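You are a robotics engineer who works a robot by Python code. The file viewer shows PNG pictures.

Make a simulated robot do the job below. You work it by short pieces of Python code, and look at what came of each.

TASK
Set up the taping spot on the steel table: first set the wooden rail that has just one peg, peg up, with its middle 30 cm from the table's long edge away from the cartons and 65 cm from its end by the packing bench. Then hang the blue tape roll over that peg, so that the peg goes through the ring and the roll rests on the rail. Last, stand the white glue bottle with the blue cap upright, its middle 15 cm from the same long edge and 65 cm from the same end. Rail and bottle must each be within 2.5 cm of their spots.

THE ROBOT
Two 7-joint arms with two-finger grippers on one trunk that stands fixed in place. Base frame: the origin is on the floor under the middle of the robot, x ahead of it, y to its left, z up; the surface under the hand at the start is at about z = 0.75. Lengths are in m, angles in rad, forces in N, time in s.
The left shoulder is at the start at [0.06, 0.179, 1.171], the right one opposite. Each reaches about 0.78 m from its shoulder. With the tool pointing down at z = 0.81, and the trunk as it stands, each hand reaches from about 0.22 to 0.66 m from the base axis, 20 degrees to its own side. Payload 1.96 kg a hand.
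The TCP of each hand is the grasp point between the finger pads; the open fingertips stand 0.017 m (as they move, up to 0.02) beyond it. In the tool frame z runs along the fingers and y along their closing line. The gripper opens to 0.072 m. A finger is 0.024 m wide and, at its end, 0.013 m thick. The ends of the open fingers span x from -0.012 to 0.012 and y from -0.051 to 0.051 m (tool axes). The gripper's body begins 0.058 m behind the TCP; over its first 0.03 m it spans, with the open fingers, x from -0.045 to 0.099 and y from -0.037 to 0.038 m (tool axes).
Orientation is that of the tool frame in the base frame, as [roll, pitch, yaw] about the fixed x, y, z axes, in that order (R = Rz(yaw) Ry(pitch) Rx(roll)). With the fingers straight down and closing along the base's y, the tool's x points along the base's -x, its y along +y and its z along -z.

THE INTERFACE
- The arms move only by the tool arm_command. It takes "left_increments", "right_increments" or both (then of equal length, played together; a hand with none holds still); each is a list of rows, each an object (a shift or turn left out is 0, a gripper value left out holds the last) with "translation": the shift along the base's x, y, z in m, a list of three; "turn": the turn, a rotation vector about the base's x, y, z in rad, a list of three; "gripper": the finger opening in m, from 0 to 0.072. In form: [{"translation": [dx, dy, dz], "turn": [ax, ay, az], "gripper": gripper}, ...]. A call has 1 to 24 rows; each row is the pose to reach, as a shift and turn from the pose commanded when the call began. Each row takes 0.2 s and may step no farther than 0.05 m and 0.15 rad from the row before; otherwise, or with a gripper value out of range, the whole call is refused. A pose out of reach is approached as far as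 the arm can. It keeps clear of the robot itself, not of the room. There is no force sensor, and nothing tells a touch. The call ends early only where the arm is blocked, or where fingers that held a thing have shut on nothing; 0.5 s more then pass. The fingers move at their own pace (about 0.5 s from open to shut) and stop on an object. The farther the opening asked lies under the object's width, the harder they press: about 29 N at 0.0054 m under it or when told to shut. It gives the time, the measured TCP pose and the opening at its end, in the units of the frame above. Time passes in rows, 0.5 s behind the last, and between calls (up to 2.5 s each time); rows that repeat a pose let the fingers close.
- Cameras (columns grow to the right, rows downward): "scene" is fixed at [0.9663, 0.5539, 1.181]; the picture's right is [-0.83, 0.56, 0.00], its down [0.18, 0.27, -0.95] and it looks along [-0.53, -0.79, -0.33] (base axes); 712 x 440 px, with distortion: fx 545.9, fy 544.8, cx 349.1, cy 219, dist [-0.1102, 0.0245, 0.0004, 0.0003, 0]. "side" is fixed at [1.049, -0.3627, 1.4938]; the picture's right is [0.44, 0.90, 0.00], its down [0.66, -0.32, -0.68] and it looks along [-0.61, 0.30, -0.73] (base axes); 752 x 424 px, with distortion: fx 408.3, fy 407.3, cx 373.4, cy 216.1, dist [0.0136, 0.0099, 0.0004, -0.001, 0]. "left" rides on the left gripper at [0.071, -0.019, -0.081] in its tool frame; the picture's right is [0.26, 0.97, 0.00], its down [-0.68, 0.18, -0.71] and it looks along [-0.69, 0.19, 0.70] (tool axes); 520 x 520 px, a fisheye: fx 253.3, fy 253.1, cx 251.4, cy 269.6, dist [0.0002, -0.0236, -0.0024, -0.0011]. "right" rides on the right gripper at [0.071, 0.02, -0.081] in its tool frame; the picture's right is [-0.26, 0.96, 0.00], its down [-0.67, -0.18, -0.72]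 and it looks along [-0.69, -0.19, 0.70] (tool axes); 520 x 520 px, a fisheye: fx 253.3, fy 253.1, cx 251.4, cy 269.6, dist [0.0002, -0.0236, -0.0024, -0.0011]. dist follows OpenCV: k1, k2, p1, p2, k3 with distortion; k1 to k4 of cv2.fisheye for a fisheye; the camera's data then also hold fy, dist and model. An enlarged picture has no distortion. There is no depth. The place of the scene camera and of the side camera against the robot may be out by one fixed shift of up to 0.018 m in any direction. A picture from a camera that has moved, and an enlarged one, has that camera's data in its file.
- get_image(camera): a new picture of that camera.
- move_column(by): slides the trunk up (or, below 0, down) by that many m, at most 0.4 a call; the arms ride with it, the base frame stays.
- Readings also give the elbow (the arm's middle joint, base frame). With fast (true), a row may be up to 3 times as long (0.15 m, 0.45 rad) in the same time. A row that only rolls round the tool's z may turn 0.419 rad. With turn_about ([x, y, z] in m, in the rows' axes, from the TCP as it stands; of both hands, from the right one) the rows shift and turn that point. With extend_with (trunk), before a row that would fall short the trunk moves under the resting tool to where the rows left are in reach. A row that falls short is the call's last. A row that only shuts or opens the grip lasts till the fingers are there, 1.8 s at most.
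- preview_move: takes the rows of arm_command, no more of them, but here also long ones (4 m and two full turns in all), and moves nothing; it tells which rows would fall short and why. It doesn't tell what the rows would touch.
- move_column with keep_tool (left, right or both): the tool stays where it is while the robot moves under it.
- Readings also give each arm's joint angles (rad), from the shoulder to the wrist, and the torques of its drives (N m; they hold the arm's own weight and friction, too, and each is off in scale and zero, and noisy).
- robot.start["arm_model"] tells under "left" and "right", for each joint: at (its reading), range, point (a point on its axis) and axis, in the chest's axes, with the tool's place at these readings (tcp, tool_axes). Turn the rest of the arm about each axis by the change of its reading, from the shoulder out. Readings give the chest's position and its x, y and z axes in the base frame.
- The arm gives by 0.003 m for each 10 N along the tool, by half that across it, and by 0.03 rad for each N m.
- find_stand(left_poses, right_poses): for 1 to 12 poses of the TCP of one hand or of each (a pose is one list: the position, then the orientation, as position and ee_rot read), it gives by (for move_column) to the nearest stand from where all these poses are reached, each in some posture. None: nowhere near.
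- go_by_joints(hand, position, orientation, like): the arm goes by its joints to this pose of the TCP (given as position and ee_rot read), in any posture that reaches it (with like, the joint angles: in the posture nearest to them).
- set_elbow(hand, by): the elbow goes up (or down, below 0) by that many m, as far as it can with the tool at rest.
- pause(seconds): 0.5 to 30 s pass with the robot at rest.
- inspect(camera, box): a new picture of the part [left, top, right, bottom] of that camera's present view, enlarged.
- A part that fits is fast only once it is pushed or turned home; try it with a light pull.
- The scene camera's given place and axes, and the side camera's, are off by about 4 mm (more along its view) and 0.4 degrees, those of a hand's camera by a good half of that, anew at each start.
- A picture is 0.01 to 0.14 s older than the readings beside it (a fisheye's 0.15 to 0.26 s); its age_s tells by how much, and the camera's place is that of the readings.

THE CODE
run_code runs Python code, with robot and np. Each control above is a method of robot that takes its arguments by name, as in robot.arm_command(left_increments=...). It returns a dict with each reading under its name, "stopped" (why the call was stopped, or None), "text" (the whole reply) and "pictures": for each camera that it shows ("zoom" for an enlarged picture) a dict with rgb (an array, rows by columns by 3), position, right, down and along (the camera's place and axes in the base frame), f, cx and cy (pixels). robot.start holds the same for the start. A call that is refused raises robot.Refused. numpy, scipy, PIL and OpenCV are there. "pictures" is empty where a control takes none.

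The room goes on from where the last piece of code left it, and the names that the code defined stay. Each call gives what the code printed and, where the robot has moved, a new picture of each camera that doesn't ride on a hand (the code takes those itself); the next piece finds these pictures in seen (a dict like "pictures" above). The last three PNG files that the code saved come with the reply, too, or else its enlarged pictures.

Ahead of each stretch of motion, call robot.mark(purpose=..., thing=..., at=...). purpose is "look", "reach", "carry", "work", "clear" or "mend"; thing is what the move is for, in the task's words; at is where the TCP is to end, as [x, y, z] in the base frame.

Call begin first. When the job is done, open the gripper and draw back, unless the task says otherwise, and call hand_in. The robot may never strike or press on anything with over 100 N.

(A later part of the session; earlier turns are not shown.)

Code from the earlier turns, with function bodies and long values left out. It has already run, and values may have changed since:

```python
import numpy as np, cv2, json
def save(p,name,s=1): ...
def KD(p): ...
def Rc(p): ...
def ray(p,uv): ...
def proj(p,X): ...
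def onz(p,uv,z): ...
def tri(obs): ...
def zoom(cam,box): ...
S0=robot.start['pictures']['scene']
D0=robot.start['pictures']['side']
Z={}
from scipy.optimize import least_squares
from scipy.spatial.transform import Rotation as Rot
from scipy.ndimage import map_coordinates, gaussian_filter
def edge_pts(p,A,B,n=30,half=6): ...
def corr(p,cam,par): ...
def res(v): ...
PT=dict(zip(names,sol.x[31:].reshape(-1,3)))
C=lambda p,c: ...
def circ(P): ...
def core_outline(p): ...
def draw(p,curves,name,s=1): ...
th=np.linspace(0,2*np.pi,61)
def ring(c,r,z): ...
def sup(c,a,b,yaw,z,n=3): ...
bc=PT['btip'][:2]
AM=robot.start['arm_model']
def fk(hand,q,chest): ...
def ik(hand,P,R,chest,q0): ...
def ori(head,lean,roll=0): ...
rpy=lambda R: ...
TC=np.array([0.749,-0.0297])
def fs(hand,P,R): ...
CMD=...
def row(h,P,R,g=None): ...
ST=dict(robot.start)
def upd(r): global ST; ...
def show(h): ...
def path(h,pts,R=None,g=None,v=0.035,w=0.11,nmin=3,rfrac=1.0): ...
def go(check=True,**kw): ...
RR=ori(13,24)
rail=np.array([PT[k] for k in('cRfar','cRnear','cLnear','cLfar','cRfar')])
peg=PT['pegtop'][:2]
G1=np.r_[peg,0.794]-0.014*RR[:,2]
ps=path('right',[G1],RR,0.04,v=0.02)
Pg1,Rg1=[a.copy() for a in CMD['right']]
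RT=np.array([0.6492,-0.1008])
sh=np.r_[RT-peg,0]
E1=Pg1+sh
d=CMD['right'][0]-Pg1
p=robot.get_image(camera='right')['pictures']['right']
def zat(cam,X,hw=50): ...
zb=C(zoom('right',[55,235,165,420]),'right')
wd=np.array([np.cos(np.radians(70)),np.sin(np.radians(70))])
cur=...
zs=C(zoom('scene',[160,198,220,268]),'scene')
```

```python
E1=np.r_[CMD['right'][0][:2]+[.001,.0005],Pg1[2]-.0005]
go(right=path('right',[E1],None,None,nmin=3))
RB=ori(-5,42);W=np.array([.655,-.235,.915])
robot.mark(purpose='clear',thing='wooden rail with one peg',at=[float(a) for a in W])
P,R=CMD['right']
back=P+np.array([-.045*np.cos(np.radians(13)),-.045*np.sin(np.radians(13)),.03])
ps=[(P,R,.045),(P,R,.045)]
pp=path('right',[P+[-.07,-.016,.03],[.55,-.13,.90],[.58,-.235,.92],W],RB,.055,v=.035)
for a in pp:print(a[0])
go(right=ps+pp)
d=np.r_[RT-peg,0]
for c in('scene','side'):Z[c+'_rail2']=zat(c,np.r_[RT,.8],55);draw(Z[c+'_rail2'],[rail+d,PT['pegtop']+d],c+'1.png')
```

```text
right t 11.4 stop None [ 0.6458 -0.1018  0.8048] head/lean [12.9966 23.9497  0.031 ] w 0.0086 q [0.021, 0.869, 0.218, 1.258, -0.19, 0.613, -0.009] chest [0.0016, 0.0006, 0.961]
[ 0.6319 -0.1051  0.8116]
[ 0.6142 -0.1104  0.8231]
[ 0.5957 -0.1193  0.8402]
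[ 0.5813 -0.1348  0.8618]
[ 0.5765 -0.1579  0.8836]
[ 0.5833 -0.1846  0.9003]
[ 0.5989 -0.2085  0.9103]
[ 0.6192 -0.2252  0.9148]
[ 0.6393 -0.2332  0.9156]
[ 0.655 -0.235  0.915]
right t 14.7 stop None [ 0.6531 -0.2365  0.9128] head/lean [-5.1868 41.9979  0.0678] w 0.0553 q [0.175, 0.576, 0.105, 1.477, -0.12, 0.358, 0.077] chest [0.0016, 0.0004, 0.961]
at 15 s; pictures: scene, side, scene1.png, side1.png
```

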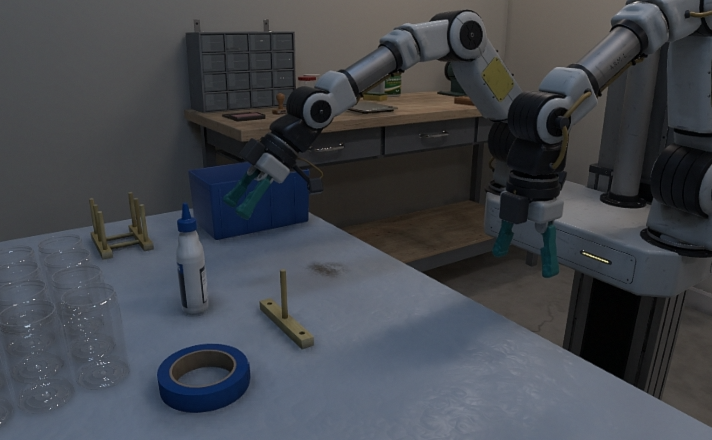

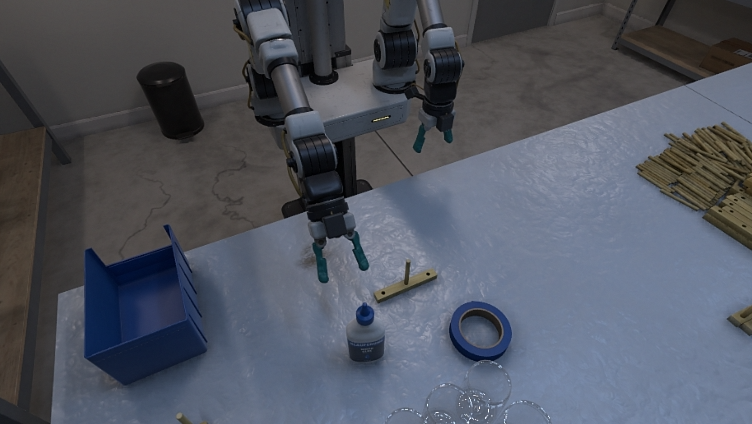

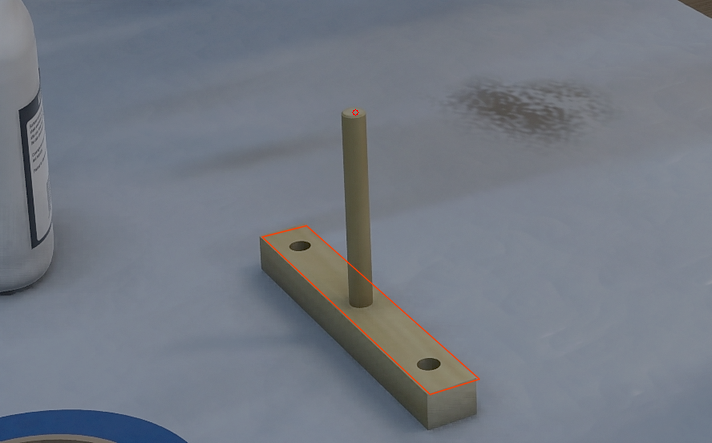

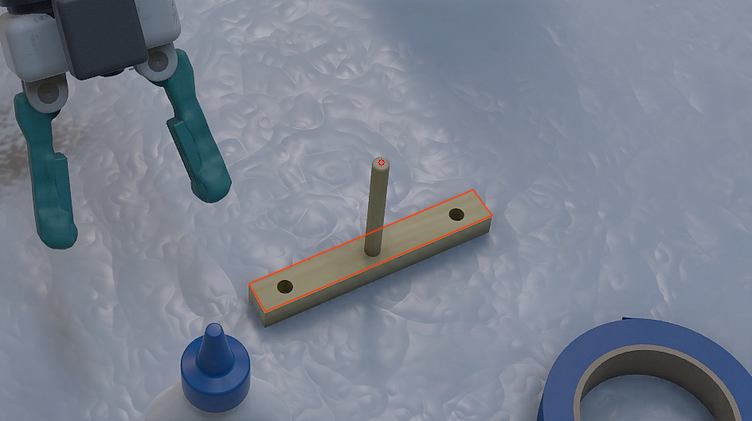

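```python
def tape_meas(X,z,hw=55):
    out=[]
    for c in('side','scene'):
        q=zat(c,X,hw);i,o=core_outline(q);cc=circ(onz(q,i,z));print(c,cc);out.append(cc[0])
        draw(q,[ring(cc[0],.0565,z)],c+'_t.png')
    return np.mean(out,0)
TC2=tape_meas([.8,-.02,.77],.7755);print(TC2,TC2-TC)
for h,s in(('left',.179),('right',-.179)):print(h,np.linalg.norm(TC2-[.06,s]))
p=robot.get_image(camera='right')['pictures']['right'];draw(C(p,'right'),[ring(TC2,.0565,.775),ring(bc,.015,.885)],'r1.png',1.5);
```

```text
side (array([ 0.8025, -0.0262]), np.float64(0.041755930207022486), np.float64(0.0001579557524877708))
scene (array([ 0.8024, -0.0272]), np.float64(0.041651006132695734), np.float64(0.00019739107076812757))
[ 0.8024 -0.0267] [0.0534 0.003 ]
left 0.7704087397492523
right 0.7579098286332342
at 15 s; pictures: side_t.png, scene_t.png, r1.png
```

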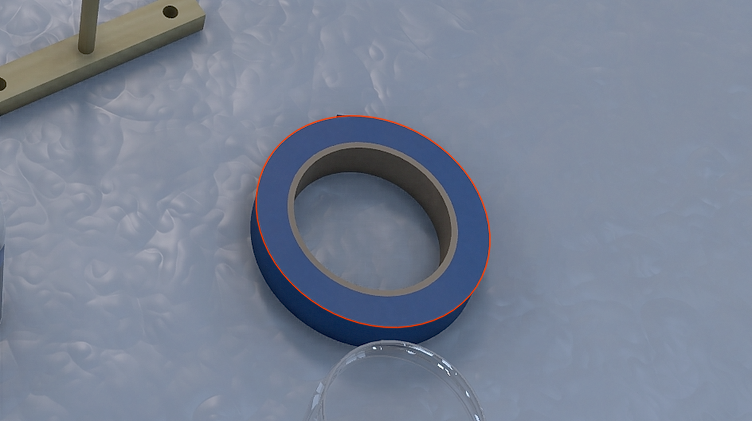

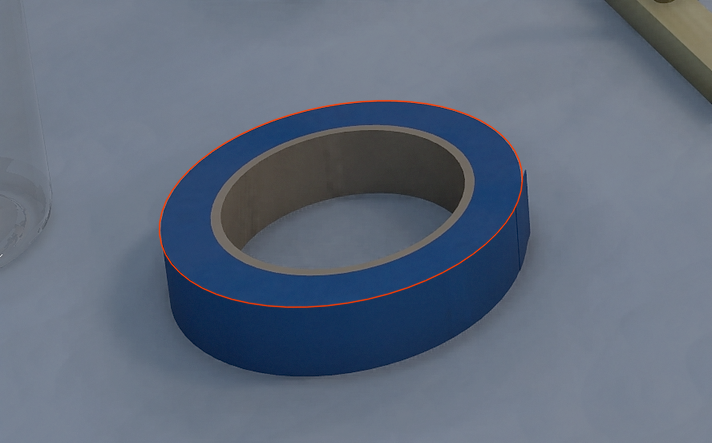

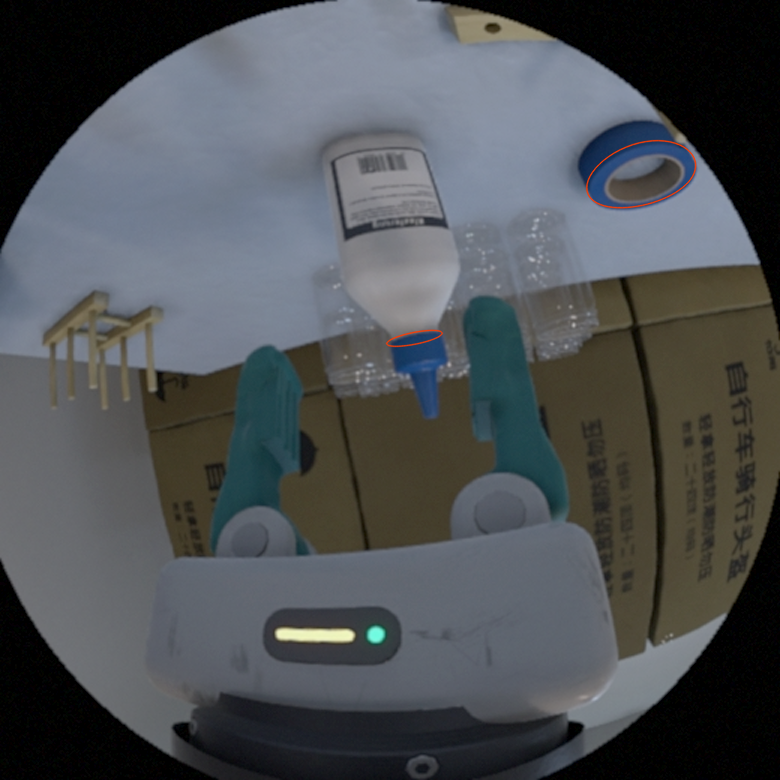

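```python
def T(h,pts): return CMD[h][0]+np.atleast_2d(pts)@CMD[h][1].T
def cambox(h,a=.011,dep=.024,off=.002):
    s=-1 if h=='left' else 1
    o=np.array([.071,.0195*s,-.081]);r=np.array([-.26*s,.965,0]);dn=np.array([-.675,-.18*s,-.715]);al=np.array([-.69,-.19*s,.70])
    f=[o-al*off+r*a*i+dn*a*j for i,j in((1,1),(1,-1),(-1,-1),(-1,1),(1,1))];b=[x-al*dep for x in f]
    return [np.array(f),np.array(b)]+[np.array([x,y]) for x,y in zip(f,b)]
q=zat('scene',T('left',[.085,-.02,-.09])[0],30);draw(q,[T('left',c) for c in cambox('left')],'a.png',1.3)
q=zat('scene',T('left',[0,0,-.01])[0],36)
fin=lambda s,y:np.array([[-.012,s*y,-.0],[-.012,s*y,.017],[.012,s*y,.017],[.012,s*y,0]])
draw(q,[T('left',fin(s,y)) for s in(-1,1) for y in(.038,.051)],'b.png',1.3)
q=zat('side',T('left',[0.02,0,-.03])[0],36)
draw(q,[T('left',fin(s,y)) for s in(-1,1) for y in(.038,.051)]+[T('left',c) for c in cambox('left')],'c.png',1.3);
```

```text
at 15 s; pictures: a.png, b.png, c.png
```

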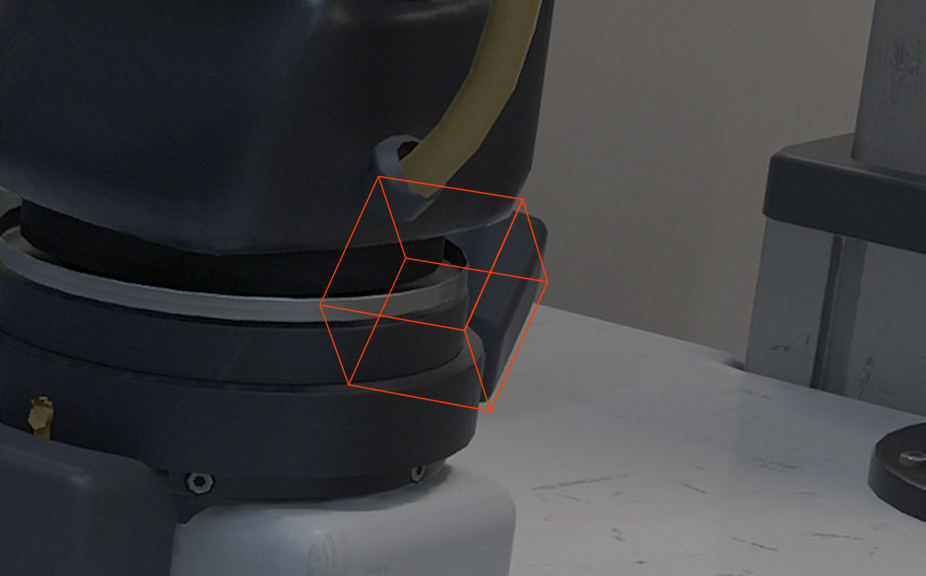

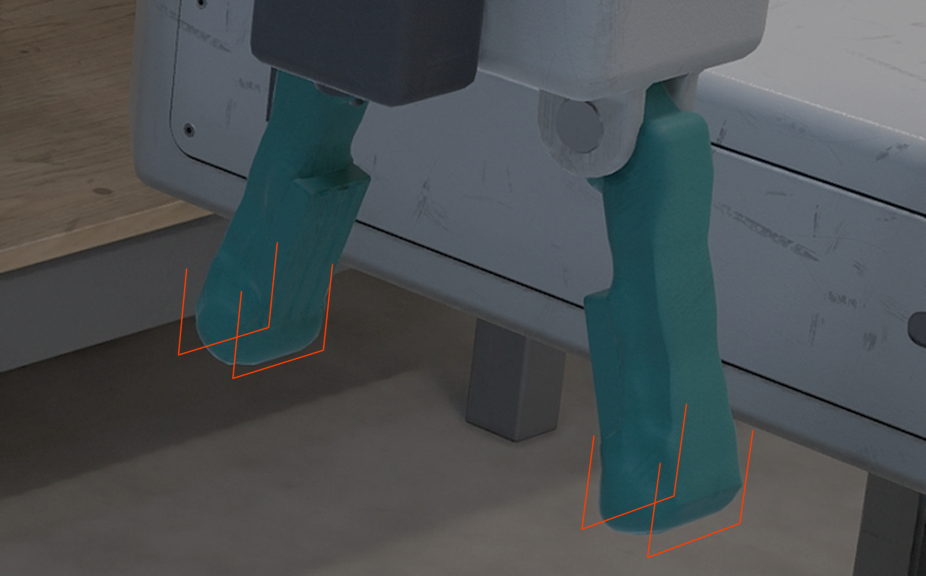

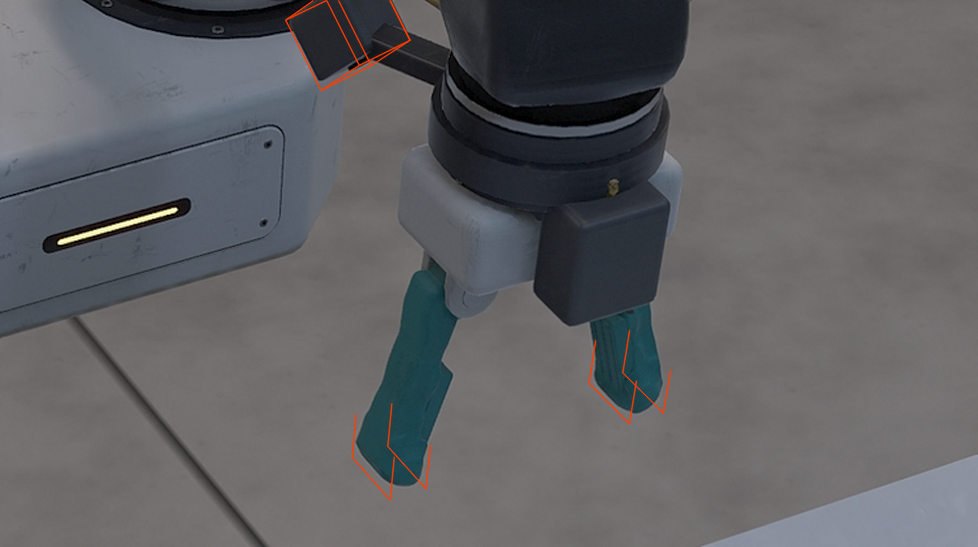

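```python
chest=np.array(ST['chest position']);SHL=chest+np.array(AM['left']['point'][1])
print(fk('left',np.array(ST['left_joint angles']),chest)[0],CMD['left'][0], fk('right',np.array(ST['right_joint angles']),chest)[0],CMD['right'][0])
CB=np.vstack(cambox('left')[:2]);DB=np.array([[-.045,y,z] for y in(-.016,.016) for z in(-.058,-.095)]+[[x,y,-.058] for x in(-.02,.02) for y in(-.038,.038)])
def finger_sph(s,g):
    yt=g/2+.0085 if g>.06 else g/2+.0065; zt=.0113 if g>.06 else .0138
    return np.array([[x,s*(yt+(.026-yt)*t),zt+(-.052-zt)*t] for x in(-.0063,0,.0063) for t in np.linspace(0,.7,15)])
def ring_sd(X,c,z0=.751):
    r=np.linalg.norm(X[:,:2]-c,axis=1);a=np.abs(r-.04725)-.00925;b=np.abs(X[:,2]-z0-.012)-.012
    return np.hypot(np.maximum(a,0),np.maximum(b,0))+np.minimum(np.maximum(a,b),0)
from scipy.optimize import minimize
u=(TC2-SHL[:2]);u/=np.linalg.norm(u);print(np.degrees(np.arctan2(u[1],u[0])))
for dz in(0,-.05):
 for roll,leans in((0,(50,52,54)),(180,(54,57,60,63))):
  for lean in leans:
    best=None
    for head in(-8,-4,0,4):
        R=ori(head,lean,roll);s=-1 if roll==0 else 1
        F=finger_sph(s,.072)@R.T;low=F[F[:,2].argmin()]
        for back in np.arange(.0,.034,.001):
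            for depth in np.arange(.018,0,-.001):
                P=np.r_[TC2-u*back,.775-depth+.0057]-low
                if np.linalg.norm(P-.188*R[:,2]-SHL-[0,0,dz])<=.586 and ring_sd(P+F,TC2).min()-.0057>=.002:
                    cl=min((P+CB@R.T)[:,2].min(),(P+DB@R.T)[:,2].min())-.751
                    if best is None or depth>best[0]+1e-6:best=(round(depth,3),head,round(back,3),P,round(cl,4))
                    break
    print(dz,roll,lean,best)
```

```text
[0.3842 0.1141 0.8842] [0.3861 0.1121 0.8831] [ 0.6524 -0.2346  0.917 ] [ 0.6531 -0.2365  0.9128]
-15.518129930610563
0 0 50 None
0 0 52 (np.float64(0.003), 0, np.float64(0.028), array([0.7704, 0.0253, 0.7896]), np.float64(0.0167))
0 0 54 (np.float64(0.005), -4, np.float64(0.025), array([0.776 , 0.0248, 0.7874]), np.float64(0.0098))
0 180 54 (np.float64(0.005), -4, np.float64(0.025), array([0.776 , 0.0248, 0.7874]), np.float64(0.0341))
0 180 57 (np.float64(0.007), -4, np.float64(0.021), array([0.7793, 0.0238, 0.7851]), np.float64(0.028))
0 180 60 (np.float64(0.009), -4, np.float64(0.016), array([0.7835, 0.0225, 0.7828]), np.float64(0.0218))
0 180 63 (np.float64(0.009), -4, np.float64(0.013), array([0.7858, 0.0217, 0.7824]), np.float64(0.0177))
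-0.05 0 50 (np.float64(0.002), 0, np.float64(0.03), array([0.7689, 0.0258, 0.7908]), np.float64(0.0225))
-0.05 0 52 (np.float64(0.005), -4, np.float64(0.026), array([0.7755, 0.025 , 0.7876]), np.float64(0.0147))
-0.05 0 54 (np.float64(0.007), -4, np.float64(0.022), array([0.7789, 0.024 , 0.7854]), np.float64(0.0078))
-0.05 180 54 (np.float64(0.007), -4, np.float64(0.022), array([0.7789, 0.024 , 0.7854]), np.float64(0.0321))
-0.05 180 57 (np.float64(0.01), 0, np.float64(0.016), array([0.781 , 0.0221, 0.7821]), np.float64(0.025))
-0.05 180 60 (np.float64(0.011), -4, np.float64(0.011), array([0.7883, 0.0211, 0.7808]), np.float64(0.0198))
-0.05 180 63 (np.float64(0.012), -4, np.float64(0.007), array([0.7916, 0.0201, 0.7794]), np.float64(0.0147))
at 15 s; pictures: none, as the robot has not moved
```

```python
WR=np.array([[.04*np.cos(a),.04*np.sin(a),z] for a in th[::5] for z in(-.09,-.13)])
for roll in(-20,-30,-40,-50,-60,-75):
  for lean in(56,59,62,65,68):
    best=None
    for head in(-12,-8,-4,0):
        R=ori(head,lean,roll)
        F=finger_sph(-1,.072)@R.T;low=F[F[:,2].argmin()]
        for back in np.arange(.0,.034,.001):
            for depth in np.arange(.018,0,-.001):
                P=np.r_[TC2-u*back,.775-depth+.0057]-low
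                if np.linalg.norm(P-.188*R[:,2]-SHL)<=.584 and ring_sd(P+F,TC2).min()-.0057>=.002:
                    cl=min((P+CB@R.T)[:,2].min(),(P+DB@R.T)[:,2].min())-.751
                    if best is None or depth>best[0]+1e-6:best=(float(round(depth,3)),head,float(round(back,3)),P,float(round(cl,4)),low)
                    break
    print(roll,lean,best)
```

```text
-20 56 (0.007, -4, 0.018, array([0.7736, 0.023 , 0.7723]), -0.0004, array([ 0.0115, -0.0449,  0.0014]))
-20 59 (0.008, -4, 0.014, array([0.7776, 0.0219, 0.7705]), -0.0087, array([ 0.0114, -0.0449,  0.0022]))
-20 62 (0.008, -4, 0.011, array([0.7806, 0.0211, 0.7698]), -0.0159, array([ 0.0112, -0.0449,  0.0029]))
-20 65 (0.007, -8, 0.01, array([0.7849, 0.0215, 0.77  ]), -0.022, array([ 0.0079, -0.0455,  0.0037]))
-20 68 (0.006, -8, 0.008, array([0.787 , 0.0209, 0.7703]), -0.0279, array([ 0.0077, -0.0455,  0.0044]))
-30 56 (0.007, -8, 0.016, array([0.7743, 0.0215, 0.7661]), 0.0015, array([ 0.0128, -0.0439,  0.0076]))
-30 59 (0.008, -4, 0.012, array([0.7755, 0.0194, 0.7641]), -0.0067, array([ 0.0154, -0.0429,  0.0086]))
-30 62 (0.007, -8, 0.01, array([0.7809, 0.0198, 0.7642]), -0.0128, array([ 0.0119, -0.0438,  0.0095]))
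-30 65 (0.006, -8, 0.008, array([0.7834, 0.0192, 0.7643]), -0.0189, array([ 0.0114, -0.0437,  0.0104]))
-30 68 (0.005, -8, 0.006, array([0.7859, 0.0185, 0.7644]), -0.0248, array([ 0.0108, -0.0436,  0.0113]))
-40 56 (0.007, -12, 0.015, array([0.7738, 0.0194, 0.7603]), 0.0045, array([ 0.0142, -0.042 ,  0.0134]))
-40 59 (0.007, -12, 0.012, array([0.7774, 0.0184, 0.7591]), -0.0016, array([ 0.0135, -0.0419,  0.0146]))
-40 62 (0.006, -12, 0.01, array([0.7801, 0.0177, 0.759 ]), -0.0073, array([ 0.0127, -0.0417,  0.0157]))
-40 65 (0.005, -12, 0.008, array([0.7828, 0.017 , 0.7589]), -0.0132, array([ 0.0119, -0.0415,  0.0168]))
-40 68 (0.004, -8, 0.005, array([0.7837, 0.0151, 0.7589]), -0.019, array([ 0.0139, -0.0405,  0.0178]))
-50 56 (0.007, -12, 0.013, array([0.7713, 0.0149, 0.7551]), 0.0018, array([ 0.0186, -0.0381,  0.0186]))
-50 59 (0.007, -8, 0.009, array([0.7735, 0.0123, 0.7538]), -0.0033, array([ 0.0203, -0.0366,  0.0199]))
-50 62 (0.006, -8, 0.007, array([0.7765, 0.0116, 0.7535]), -0.0073, array([ 0.0192, -0.0365,  0.0212]))
-50 65 (0.004, -12, 0.007, array([0.7802, 0.0127, 0.7543]), -0.0103, array([ 0.0155, -0.0375,  0.0224]))
-50 68 (0.003, -12, 0.006, array([0.7824, 0.0121, 0.7541]), -0.0141, array([ 0.0143, -0.0372,  0.0236]))
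-60 56 (0.007, -12, 0.011, array([0.7691, 0.0094, 0.7507]), -0.0035, array([ 0.0228, -0.0332,  0.023 ]))
-60 59 (0.006, -12, 0.008, array([0.7732, 0.0084, 0.7502]), -0.0077, array([ 0.0215, -0.0329,  0.0245]))
-60 62 (0.005, -12, 0.007, array([0.7755, 0.0078, 0.7498]), -0.0119, array([ 0.0202, -0.0326,  0.0259]))
-60 65 (0.004, -12, 0.006, array([0.7778, 0.0073, 0.7494]), -0.016, array([ 0.0189, -0.0323,  0.0273]))
-60 68 (0.002, -12, 0.005, array([0.7802, 0.0067, 0.7501]), -0.0189, array([ 0.0175, -0.032 ,  0.0286]))
-75 56 (0.007, -12, 0.009, array([ 0.7657, -0.0003,  0.7457]), -0.0076, array([ 0.0281, -0.024 ,  0.028 ]))
-75 59 (0.006, -12, 0.007, array([ 0.7691, -0.0011,  0.7451]), -0.012, array([ 0.0266, -0.0237,  0.0296]))
-75 62 (0.005, -12, 0.005, array([ 0.7725, -0.002 ,  0.7445]), -0.0163, array([ 0.0251, -0.0233,  0.0312]))
-75 65 (0.003, -12, 0.005, array([ 0.7742, -0.0024,  0.745 ]), -0.0194, array([ 0.0235, -0.023 ,  0.0327]))
-75 68 (0.001, -12, 0.005, array([ 0.7759, -0.0027,  0.7456]), -0.0225, array([ 0.0217, -0.0226,  0.0341]))
at 15 s; pictures: none, as the robot has not moved
```

```python
for roll in(20,30,40,50,60):
  for lean in(56,59,62,65,68):
    best=None
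    for head in(-12,-8,-4,0):
        R=ori(head,lean,roll)
        F=finger_sph(-1,.072)@R.T;low=F[F[:,2].argmin()]
        for back in np.arange(.0,.034,.001):
            for depth in np.arange(.018,0,-.001):
                P=np.r_[TC2-u*back,.775-depth+.0057]-low
                if np.linalg.norm(P-.188*R[:,2]-SHL)<=.584 and ring_sd(P+F,TC2).min()-.0057>=.002:
                    cl=min((P+CB@R.T)[:,2].min(),(P+DB@R.T)[:,2].min())-.751
                    if best is None or depth>best[0]+1e-6:best=(float(round(depth,3)),head,float(round(back,3)),P,float(round(cl,4)),low)
                    break
    print(roll,lean,best)
```

```text
20 56 (0.001, -4, 0.031, array([0.7778, 0.021 , 0.8035]), 0.0203, array([-0.0052, -0.0394, -0.0238]))
20 59 (0.004, -8, 0.027, array([0.7831, 0.0197, 0.8006]), 0.0105, array([-0.0067, -0.0391, -0.0239]))
20 62 (0.007, -4, 0.021, array([0.7849, 0.0185, 0.7977]), 0.0008, array([-0.0027, -0.0396, -0.024 ]))
20 65 (0.008, -8, 0.018, array([0.7893, 0.0176, 0.7966]), -0.0069, array([-0.0042, -0.0395, -0.0239]))
20 68 (0.009, -4, 0.014, array([0.7892, 0.0168, 0.7955]), -0.0145, array([-0.0002, -0.0397, -0.0238]))
30 56 None
30 59 (0.003, -4, 0.029, array([0.7815, 0.0161, 0.8073]), 0.018, array([-0.007 , -0.035 , -0.0296]))
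30 62 (0.006, -4, 0.024, array([0.7848, 0.0148, 0.8045]), 0.0085, array([-0.0055, -0.0351, -0.0298]))
30 65 (0.007, -8, 0.02, array([0.7896, 0.0135, 0.8036]), 0.001, array([-0.0064, -0.0348, -0.0299]))
30 68 (0.009, -4, 0.016, array([0.7894, 0.0129, 0.8016]), -0.0074, array([-0.0024, -0.0353, -0.0299]))
40 56 None
40 59 None
40 62 (0.004, -4, 0.027, array([0.7842, 0.0101, 0.8115]), 0.0191, array([-0.0078, -0.0296, -0.0348]))
40 65 (0.006, -12, 0.024, array([0.7894, 0.0083, 0.8098]), 0.0109, array([-0.01  , -0.0286, -0.0351]))
40 68 (0.009, -4, 0.018, array([0.7892, 0.008 , 0.8069]), 0.0017, array([-0.0041, -0.0298, -0.0352]))
50 56 None
50 59 None
50 62 (0.002, -8, 0.03, array([0.7847, 0.0038, 0.8177]), 0.0314, array([-0.0112, -0.0224, -0.039 ]))
50 65 (0.005, -12, 0.025, array([0.789, 0.002, 0.815]), 0.0225, array([-0.0107, -0.022 , -0.0393]))
50 68 (0.008, -12, 0.021, array([0.7909, 0.0014, 0.8123]), 0.0135, array([-0.0087, -0.0225, -0.0396]))
60 56 None
60 59 None
60 62 None
60 65 (0.004, -12, 0.027, array([ 0.7871, -0.0046,  0.8193]), 0.0354, array([-0.0107, -0.0149, -0.0426]))
60 68 (0.007, -12, 0.022, array([ 0.7898, -0.0054,  0.8166]), 0.0267, array([-0.0085, -0.0154, -0.0429]))
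at 15 s; pictures: none, as the robot has not moved
```

```python
RH=ori(-3,60,180);PH=np.array([.7828,.0223,.7828]);PRE=PH+[-.018,.002,.022]
def approach():
    P0=CMD['left'][0];n=24
    w=np.ones(n);w[0]=w[-1]=.55;w[1]=w[-2]=.9;e=np.cumsum(w)/w.sum()
    t=np.arange(1,n+1)/n;ep=.4*t+.6*(1-np.cos(np.pi*t))/2
    out=[]
    for k,kp in zip(e,ep):
        P=(1-kp)**2*P0+2*kp*(1-kp)*np.array([.62,.07,.90])+kp**2*PRE
        out.append((P,ori(-3*k-8*np.sin(np.pi*k),60*k,180*k),.072))
    return out
ps=approach();q=np.array(ST['left_joint angles']);Rp=CMD['left'][1]
for P,R,g in ps:
    q,e1,e2=ik('left',P,R,chest,q);print(P,np.round(q,2),round(e1,4),round(e2,3),round(Rot.from_matrix(R@Rp.T).magnitude(),3),round((P+CB@R.T)[:,2].min(),3));Rp=R
print(robot.preview_move(left_increments=[row('left',*p) for p in ps])['text'])
print(robot.preview_move(left_increments=[row('left',*p) for p in ps[1:]]+[row('left',PH,RH)])['text'])
print(ik('left',PH,RH,chest,q))
```

```text
[0.3951 0.1105 0.8837] [-0.2   0.11  0.    2.09 -0.01  0.92  0.12] 0.0 0.0 0.092 0.956
[0.4063 0.1084 0.8844] [-0.21  0.12  0.    2.07 -0.02  0.89 -0.01] 0.0 0.0 0.148 0.953
[0.4197 0.1059 0.885 ] [-0.21  0.14  0.    2.05 -0.02  0.85 -0.16] 0.0 0.0 0.164 0.95
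[0.4351 0.1031 0.8854] [-0.21  0.16  0.    2.02 -0.03  0.8  -0.31] 0.0 0.0 0.163 0.946
[0.4522 0.0998 0.8856] [-0.21  0.19  0.    1.98 -0.04  0.76 -0.46] 0.0 0.0 0.162 0.942
[0.4708 0.0962 0.8855] [-0.21  0.23  0.    1.94 -0.04  0.72 -0.62] 0.0 0.0 0.161 0.938
[0.4907 0.0922 0.8849] [-0.21  0.28  0.    1.89 -0.04  0.68 -0.77] 0.0 0.0 0.159 0.935
[0.5115 0.088  0.8837] [-0.21  0.33  0.    1.84 -0.04  0.64 -0.92] 0.0 0.0 0.157 0.931
[0.5329 0.0835 0.8818] [-0.21  0.38  0.    1.78 -0.04  0.6  -1.07] 0.0 0.0 0.155 0.928
[0.5546 0.0788 0.8793] [-0.21  0.44  0.    1.71 -0.04  0.56 -1.21] 0.0 0.0 0.152 0.925
[0.5763 0.074  0.876 ] [-0.21  0.5   0.    1.65 -0.05  0.52 -1.35] 0.0 0.0 0.15 0.923
[0.5977 0.0691 0.872 ] [-0.21  0.56  0.    1.58 -0.05  0.49 -1.49] 0.0 0.0 0.148 0.92
[0.6186 0.0642 0.8673] [-0.21  0.62  0.    1.51 -0.06  0.45 -1.62] 0.0 0.0 0.145 0.918
[0.6387 0.0593 0.8619] [-0.21  0.69  0.    1.43 -0.07  0.41 -1.74] 0.0 0.0 0.143 0.917
[0.6577 0.0545 0.856 ] [-0.21  0.75  0.    1.36 -0.1   0.37 -1.85] 0.0 0.0 0.141 0.915
[0.6756 0.0499 0.8497] [-0.22  0.82  0.    1.29 -0.13  0.34 -1.94] 0.0 0.0 0.14 0.915
[0.6921 0.0455 0.8432] [-0.22  0.88  0.    1.22 -0.18  0.3  -2.02] 0.0 0.0 0.139 0.914
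[0.7072 0.0413 0.8366] [-0.23  0.94 -0.    1.15 -0.26  0.27 -2.08] 0.0 0.0 0.137 0.913
[0.7208 0.0375 0.8301] [-0.24  1.   -0.01  1.08 -0.36  0.23 -2.1 ] 0.0 0.0 0.137 0.913
[0.7328 0.034  0.8239] [-0.25  1.06 -0.01  1.01 -0.5   0.21 -2.09] 0.0 0.0 0.136 0.913
[0.7432 0.0309 0.8181] [-0.25  1.12 -0.01  0.95 -0.68  0.19 -2.03] 0.0 0.0 0.136 0.911
[0.752  0.0283 0.8129] [-0.26  1.17 -0.02  0.9  -0.92  0.17 -1.91] 0.0 0.0 0.136 0.909
[0.7592 0.0261 0.8084] [-0.27  1.22 -0.01  0.84 -1.16  0.18 -1.79] 0.0 0.0 0.123 0.906
[0.7648 0.0243 0.8048] [-0.27  1.26 -0.    0.79 -1.26  0.19 -1.78] 0.0 0.0 0.075 0.904
left hand would fall short: row 24 (row 24: the arm is stretched; short by 0.007 m and 5.568 rad; another posture of the arm reaches the last pose; with extend_with the robot looks for a place from which the rows are in reach)
left hand would fall short: row 23 (row 23: the arm is stretched; short by 0.007 m and 5.568 rad; another posture of the arm reaches the last pose; with extend_with the robot looks for a place from which the rows are in reach)
(array([-0.2538,  1.5167,  0.0266,  0.3739, -0.7427,  0.2816, -2.3397]), np.float64(2.2283954463102257e-07), np.float64(2.398649557347274e-06))
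at 15 s; pictures: scene, side
```

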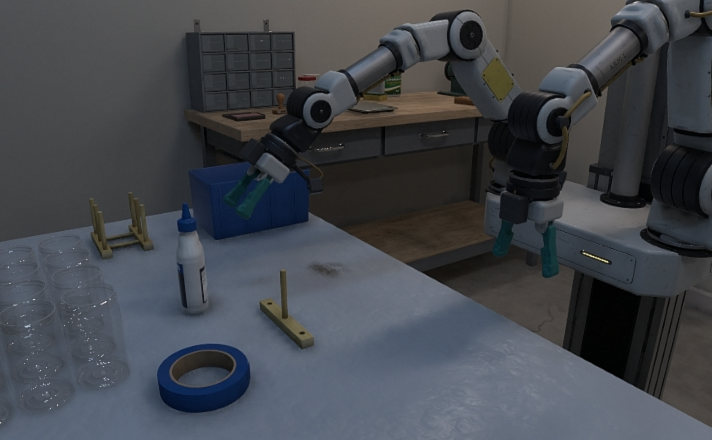

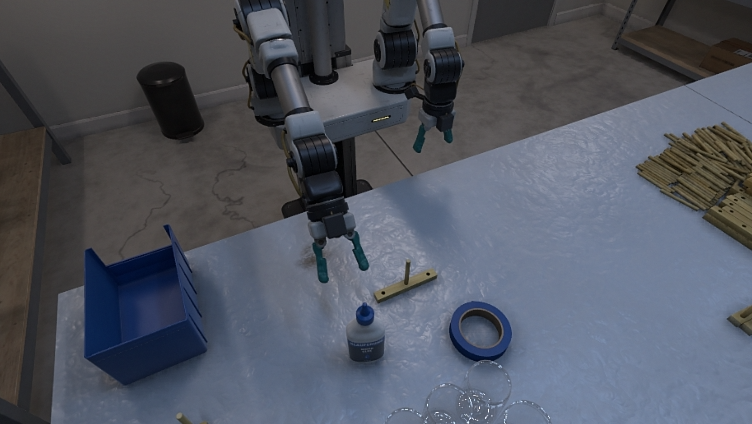

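```python
PRE=PH+[-.020,.002,.026]
def approach():
    P0=CMD['left'][0];n=24
    w=np.ones(n);w[0]=w[-1]=.5;w[1]=w[-2]=.9;e=np.cumsum(w)/w.sum()
    t=np.arange(1,n+1)/n;ep=.4*t+.6*(1-np.cos(np.pi*t))/2
    out=[]
    for k,kp in zip(e,ep):
        P=(1-kp)**2*P0+2*kp*(1-kp)*np.array([.62,.07,.90])+kp**2*PRE
        out.append((P,ori(-6*k,54*k,170*k),.072))
    return out
ps=approach();q=np.array(ST['left_joint angles']);Rp=CMD['left'][1];mx=0
for P,R,g in ps:
    q,e1,e2=ik('left',P,R,chest,q);mx=max(mx,Rot.from_matrix(R@Rp.T).magnitude());Rp=R
print(mx,q)
robot.mark(purpose='reach',thing='blue tape roll',at=[float(a) for a in PH])
go(left=ps)
print(ST['left_elbow'])
TC3=tape_meas([.79,-.01,.79],.7755,60);print(TC3)
p=robot.get_image(camera='left')['pictures']['left'];draw(C(p,'left'),[ring(TC3,.0565,.775),ring(TC3,.038,.775)],'l1.png',1.5);
```

```text
0.1409046532634747 [-0.2469  1.2614  0.0007  0.7166 -0.476   0.2546 -2.4207]
left t 20.7 stop None [0.7616 0.0259 0.8103] head/lean [179.8619  53.8193   7.8224] w 0.0722 q [-0.159, 1.236, 0.215, 0.768, -0.899, 0.286, -2.185] chest [0.0033, -0.0006, 0.9602]
[0.3199, 0.1307, 1.0187]
side (array([ 0.8026, -0.0264]), np.float64(0.041746108379746356), np.float64(0.00015893720931319883))
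scene (array([ 0.8024, -0.0272]), np.float64(0.0416589706942759), np.float64(0.00020629898280005295))
[ 0.8025 -0.0268]
at 21 s; pictures: scene, side, side_t.png, scene_t.png, l1.png
```

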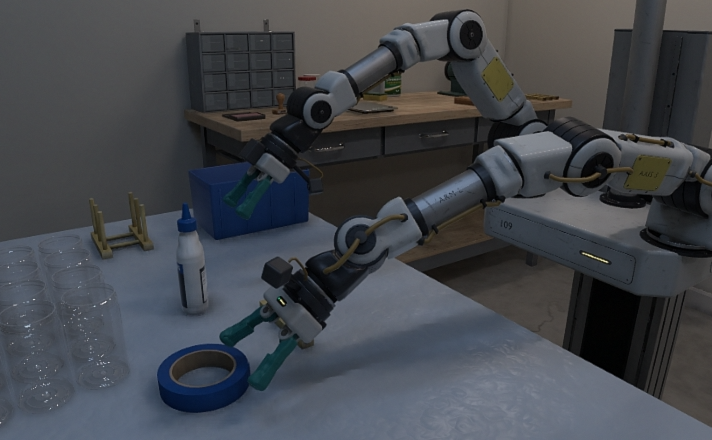

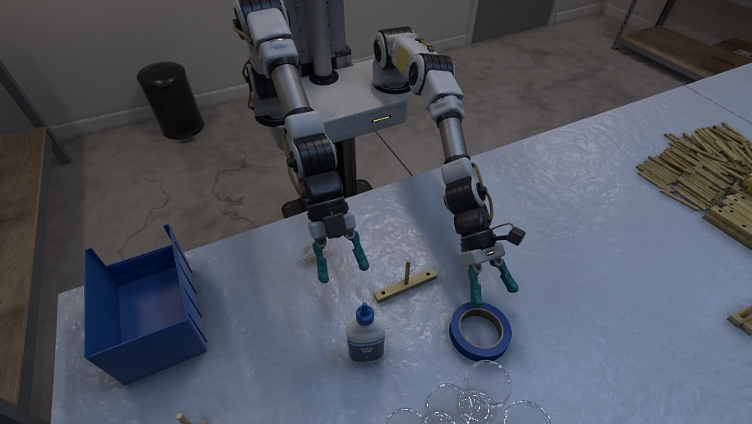

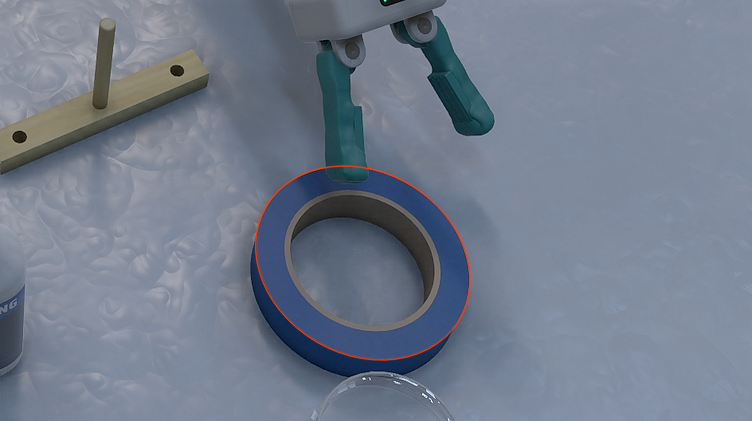

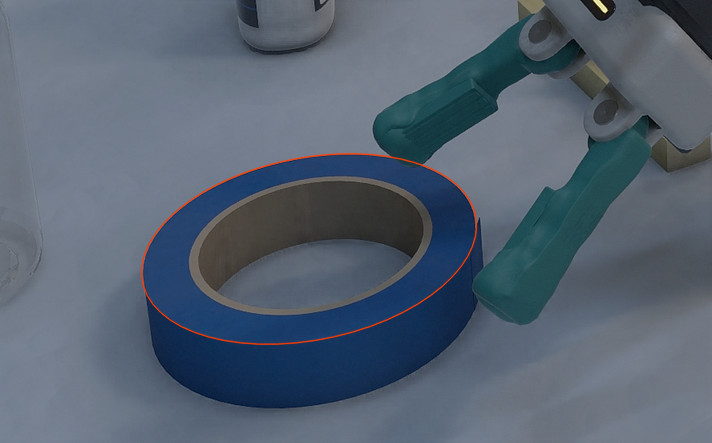

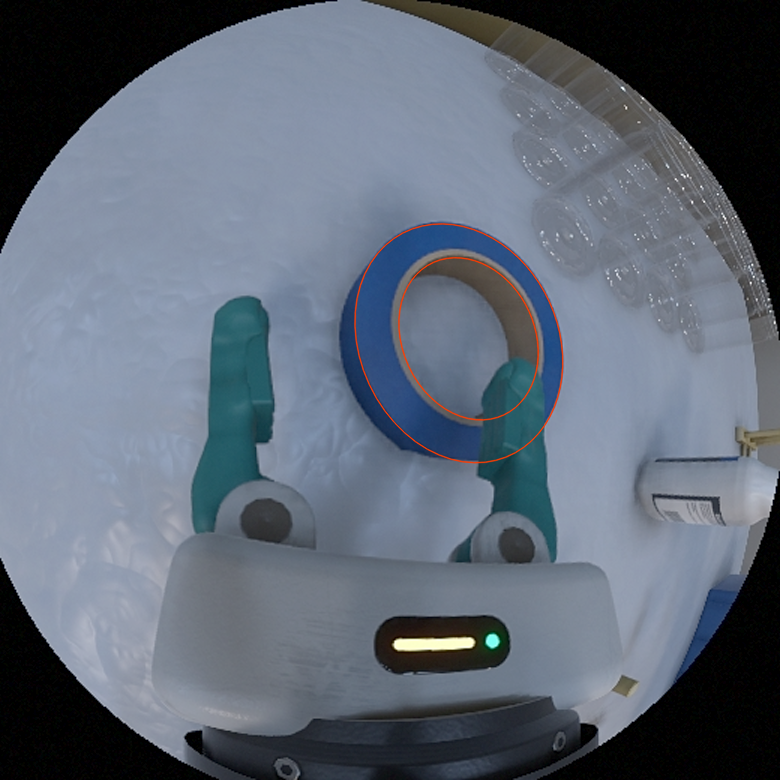

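```python
P=CMD['left'][0]
go(left=path('left',[PH+[-.004,0,.018],PH],RH,.072,v=.02,w=.08,nmin=4))
def fdraw(X,g,hw=55,extra=[]):
    for c in('side','scene'):
        q=zat(c,X,hw);draw(q,[T('left',finger_sph(s,g)[i]) for s in(-1,1) for i in(0,30)]+extra,c+'_t.png')
F=T('left',finger_sph(1,.072));print(F[F[:,2].argmin()],ring_sd(F,TC3).min()-.0057)
fdraw([.79,-.01,.78],.072,extra=[ring(TC3,.0565,.7755)])
```

```text
left t 22.1 stop None [0.7846 0.0208 0.779 ] head/lean [176.987   60.1615   0.2165] w 0.0722 q [-0.227, 1.494, 0.141, 0.417, -0.967, 0.278, -2.222] chest [0.0034, -0.0007, 0.9602]
[ 0.7889 -0.024   0.7681] -1.6866098984996344e-06
at 22 s; pictures: scene, side, side_t.png, scene_t.png
```

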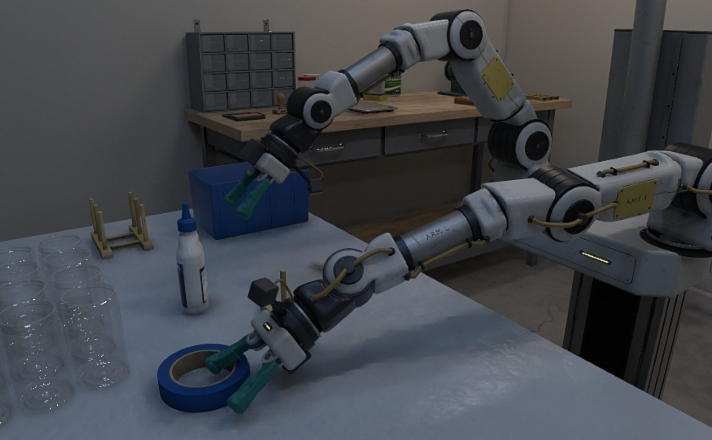

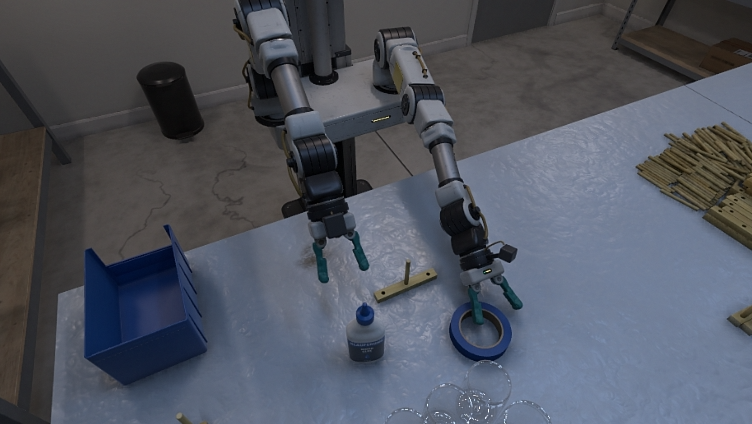

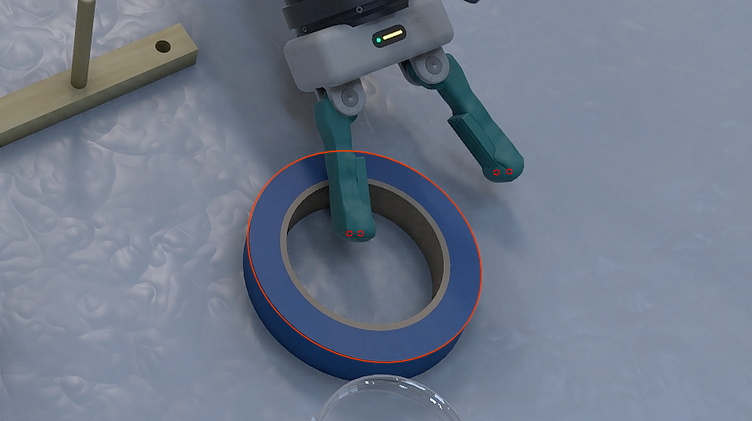

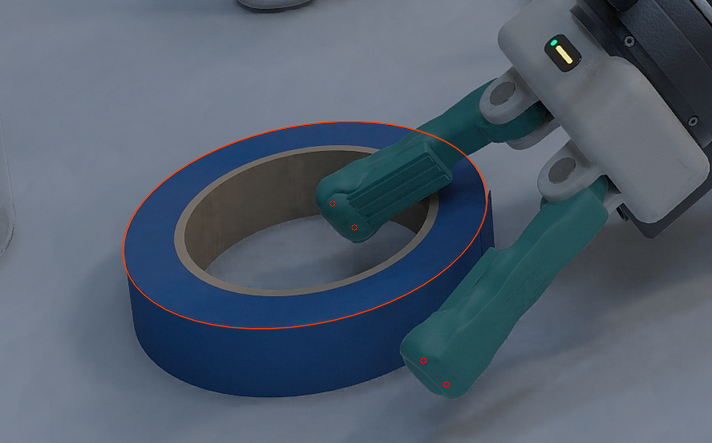

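```python
Fs=finger_sph(1,.072);F=T('left',Fs);tipT=Fs[F[:,2].argmin()];A=T('left',tipT)[0];B=np.array([.700,.0235,.7665])
n=10;t=np.arange(1,n+1)/n;e=.3*t+.7*(1-np.cos(np.pi*t))/2;ps=[]
for k in e:
    R=ori(-3+3*k,60-25*k,180);P=A+(B-A)*k-R@tipT;ps.append((P,R,.072))
    print(P,round(np.linalg.norm(P-.188*R[:,2]-SHL),4),round((P+DB@R.T)[:,2].min(),3))
robot.mark(purpose='work',thing='blue tape roll',at=[float(a) for a in ps[-1][0]])
go(left=ps)
p=robot.get_image(camera='left')['pictures']['left'];L2=C(p,'left');draw(L2,[ring([.722,.012],.0565,.775)],'l1.png',1.5)
for c in('side','scene'):Z[c+'_t3']=zat(c,[.72,.01,.78],55);draw(Z[c+'_t3'],[ring([.722,.012],.0565,.7755)],c+'_t.png')
```

```text
[0.7805 0.023  0.7792] 0.5855 0.771
[0.7737 0.0267 0.7793] 0.5807 0.773
[0.7644 0.0318 0.7794] 0.5746 0.777
[0.7534 0.0378 0.7795] 0.568 0.781
[0.7415 0.0443 0.7796] 0.5615 0.786
[0.7297 0.0509 0.7796] 0.5556 0.79
[0.7187 0.0569 0.7795] 0.5508 0.794
[0.7095 0.062  0.7795] 0.5471 0.797
[0.7027 0.0658 0.7794] 0.5446 0.8
[0.6987 0.068  0.7794] 0.5433 0.801
left t 24.6 stop None [0.6973 0.0694 0.7812] head/lean [-179.8714   34.723     0.3105] w 0.0722 q [0.0, 1.075, 0.38, 1.061, -0.801, 0.532, -2.454] chest [0.003, -0.0006, 0.9602]
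at 25 s; pictures: scene, side, l1.png, side_t.png, scene_t.png
```

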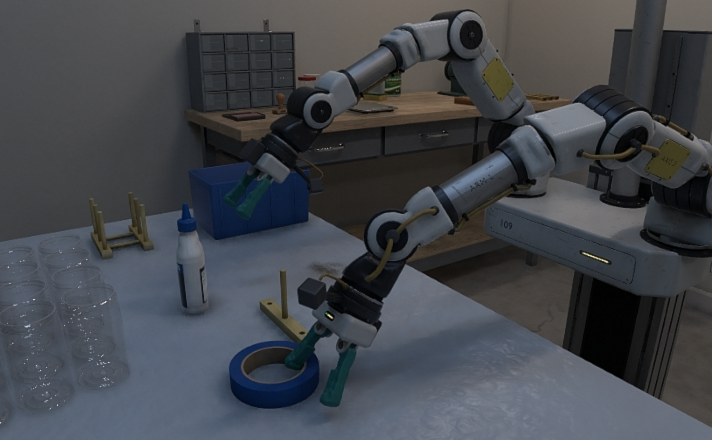

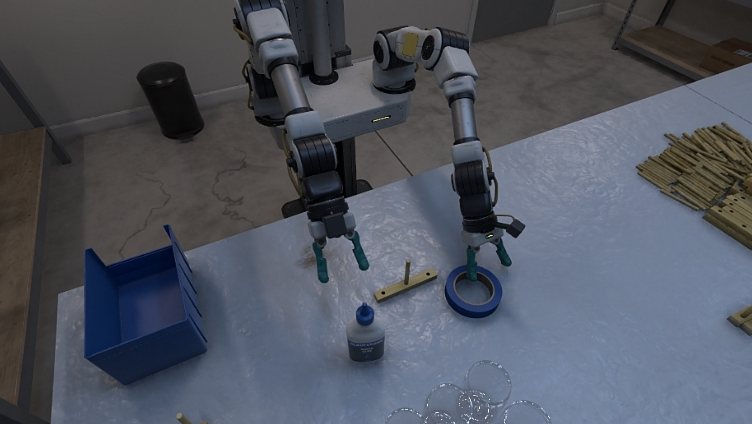

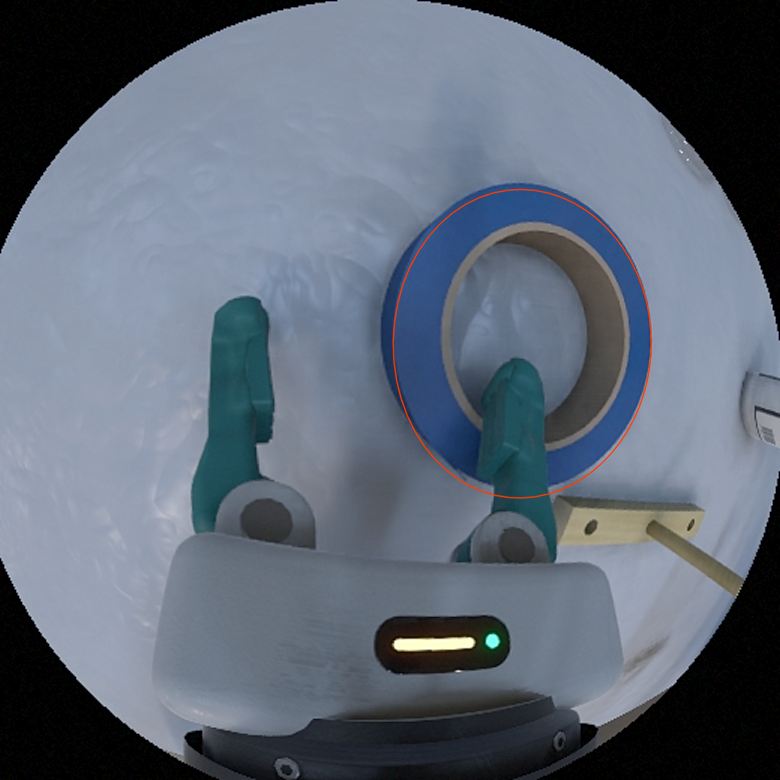

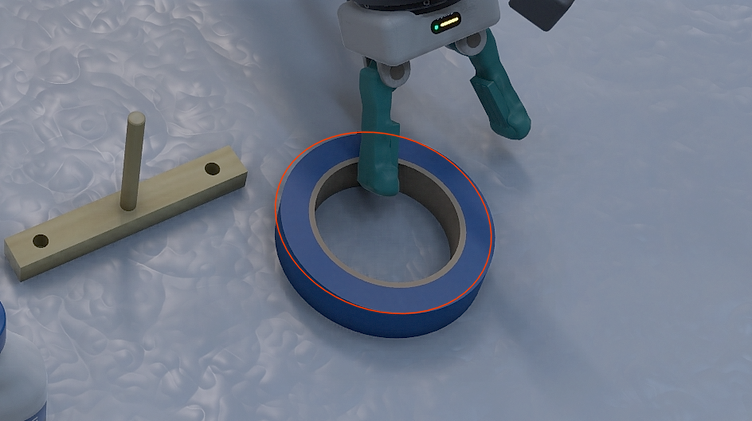

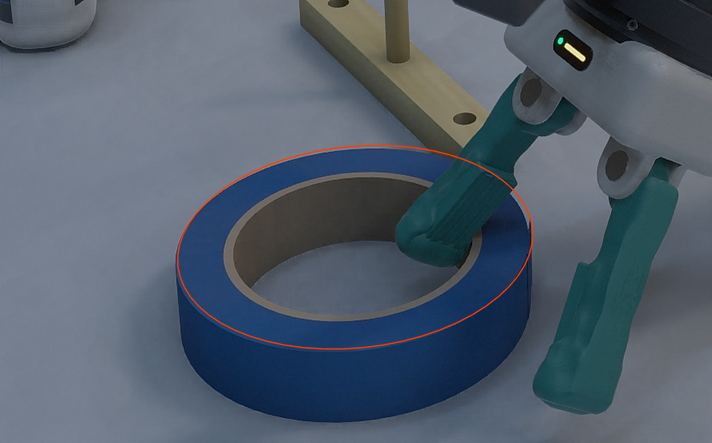

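```python
def core_pts(q,c,z,N=72,Rm=np.eye(3)):
    im=gaussian_filter(q['rgb'].astype(float),(.7,.7,0));out=[]
    rs=np.linspace(.052,.032,161)
    for a in np.linspace(0,2*np.pi,N,endpoint=False):
        X=np.r_[c[:2],z]+np.c_[rs*np.cos(a),rs*np.sin(a),0*rs]@Rm.T;uv=proj(q,X)
        if uv.min()<2 or uv[:,0].max()>im.shape[1]-3 or uv[:,1].max()>im.shape[0]-3:continue
        col=np.stack([map_coordinates(im[...,k],[uv[:,1],uv[:,0]],order=1) for k in range(3)],1)
        bl=(col[:,2]-col[:,0])/(col.sum(1)+1);bg=(col[:,2]-col[:,1])/(col.sum(1)+1)
        for i in range(14,len(rs)-16):
            if bl[i]>=.18>bl[i+1] and bg[i-13]>.13 and bl[i+14]<.09:out.append((uv[i]+uv[i+1])/2);break
    return np.array(out)
def fit_ring(qs,c,z,free=True):
    pts=[core_pts(q,c,z) for q in qs]
    def f(v):
        n=np.array([v[3],v[4],1]);n/=np.linalg.norm(n);r=[]
        for q,uv in zip(qs,pts):
            if len(uv)==0:continue
            d=ray(q,uv);t=((v[:3]-q['position'])@n)/(d@n);r+=list(np.linalg.norm(q['position']+d*t[:,None]-v[:3],axis=1)-.0417)
        return np.array(r)
    s=least_squares(f,np.r_[c[:2],z,0,0],loss='soft_l1',f_scale=.0005)
    print([len(p) for p in pts],s.x[:3],'tilt',np.degrees(s.x[3:]),'rms',np.std(s.fun));return s.x
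v=fit_ring([Z['side_t3'],Z['scene_t3']],np.array([.724,.0125]),.7755)
L2=C(robot.get_image(camera='left')['pictures']['left'],'left');print(circ(onz(L2,core_pts(L2,v,.7755),.7755)))
TC4=v[:2]
RG=ori(0,34,180);G2=np.r_[TC4+[-.005,.046],.7768]
assert abs(TC4-[.724,.0125]).max()<.004
robot.mark(purpose='reach',thing='blue tape roll',at=[float(a) for a in G2])
ps=path('left',[G2+[-.003,.002,.004],G2],RG,.05,v=.015,nmin=3)
go(left=ps+[(G2,RG,0.),(G2,RG,0.)])
Pg2,Rg2=[a.copy() for a in CMD['left']]
qs=[zat(c,[.72,.02,.78],55) for c in('side','scene')];v=fit_ring(qs,TC4,.7755)
for c,q in zip(('side','scene'),qs):draw(q,[],c+'_t.png')
draw(robot.get_image(camera='left')['pictures']['left'],[],'l1.png',1.5);
```

```text
[65, 62] [0.7237 0.0136 0.7759] tilt [-0.4058 -0.1999] rms 0.00022545558333725174
(array([0.7248, 0.013 ]), np.float64(0.04120285121057292), np.float64(0.0001047298808177702))
left t 26.6 stop None [0.7196 0.0592 0.7758] head/lean [-179.9737   33.8675   -0.5515] w 0.0163 q [-0.045, 1.23, 0.424, 0.785, -0.775, 0.66, -2.564] chest [0.0033, -0.0005, 0.9602]
[63, 63] [0.725  0.0127 0.7762] tilt [-0.649  -0.0223] rms 0.00023639368153881
at 27 s; pictures: scene, side, side_t.png, scene_t.png, l1.png
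```

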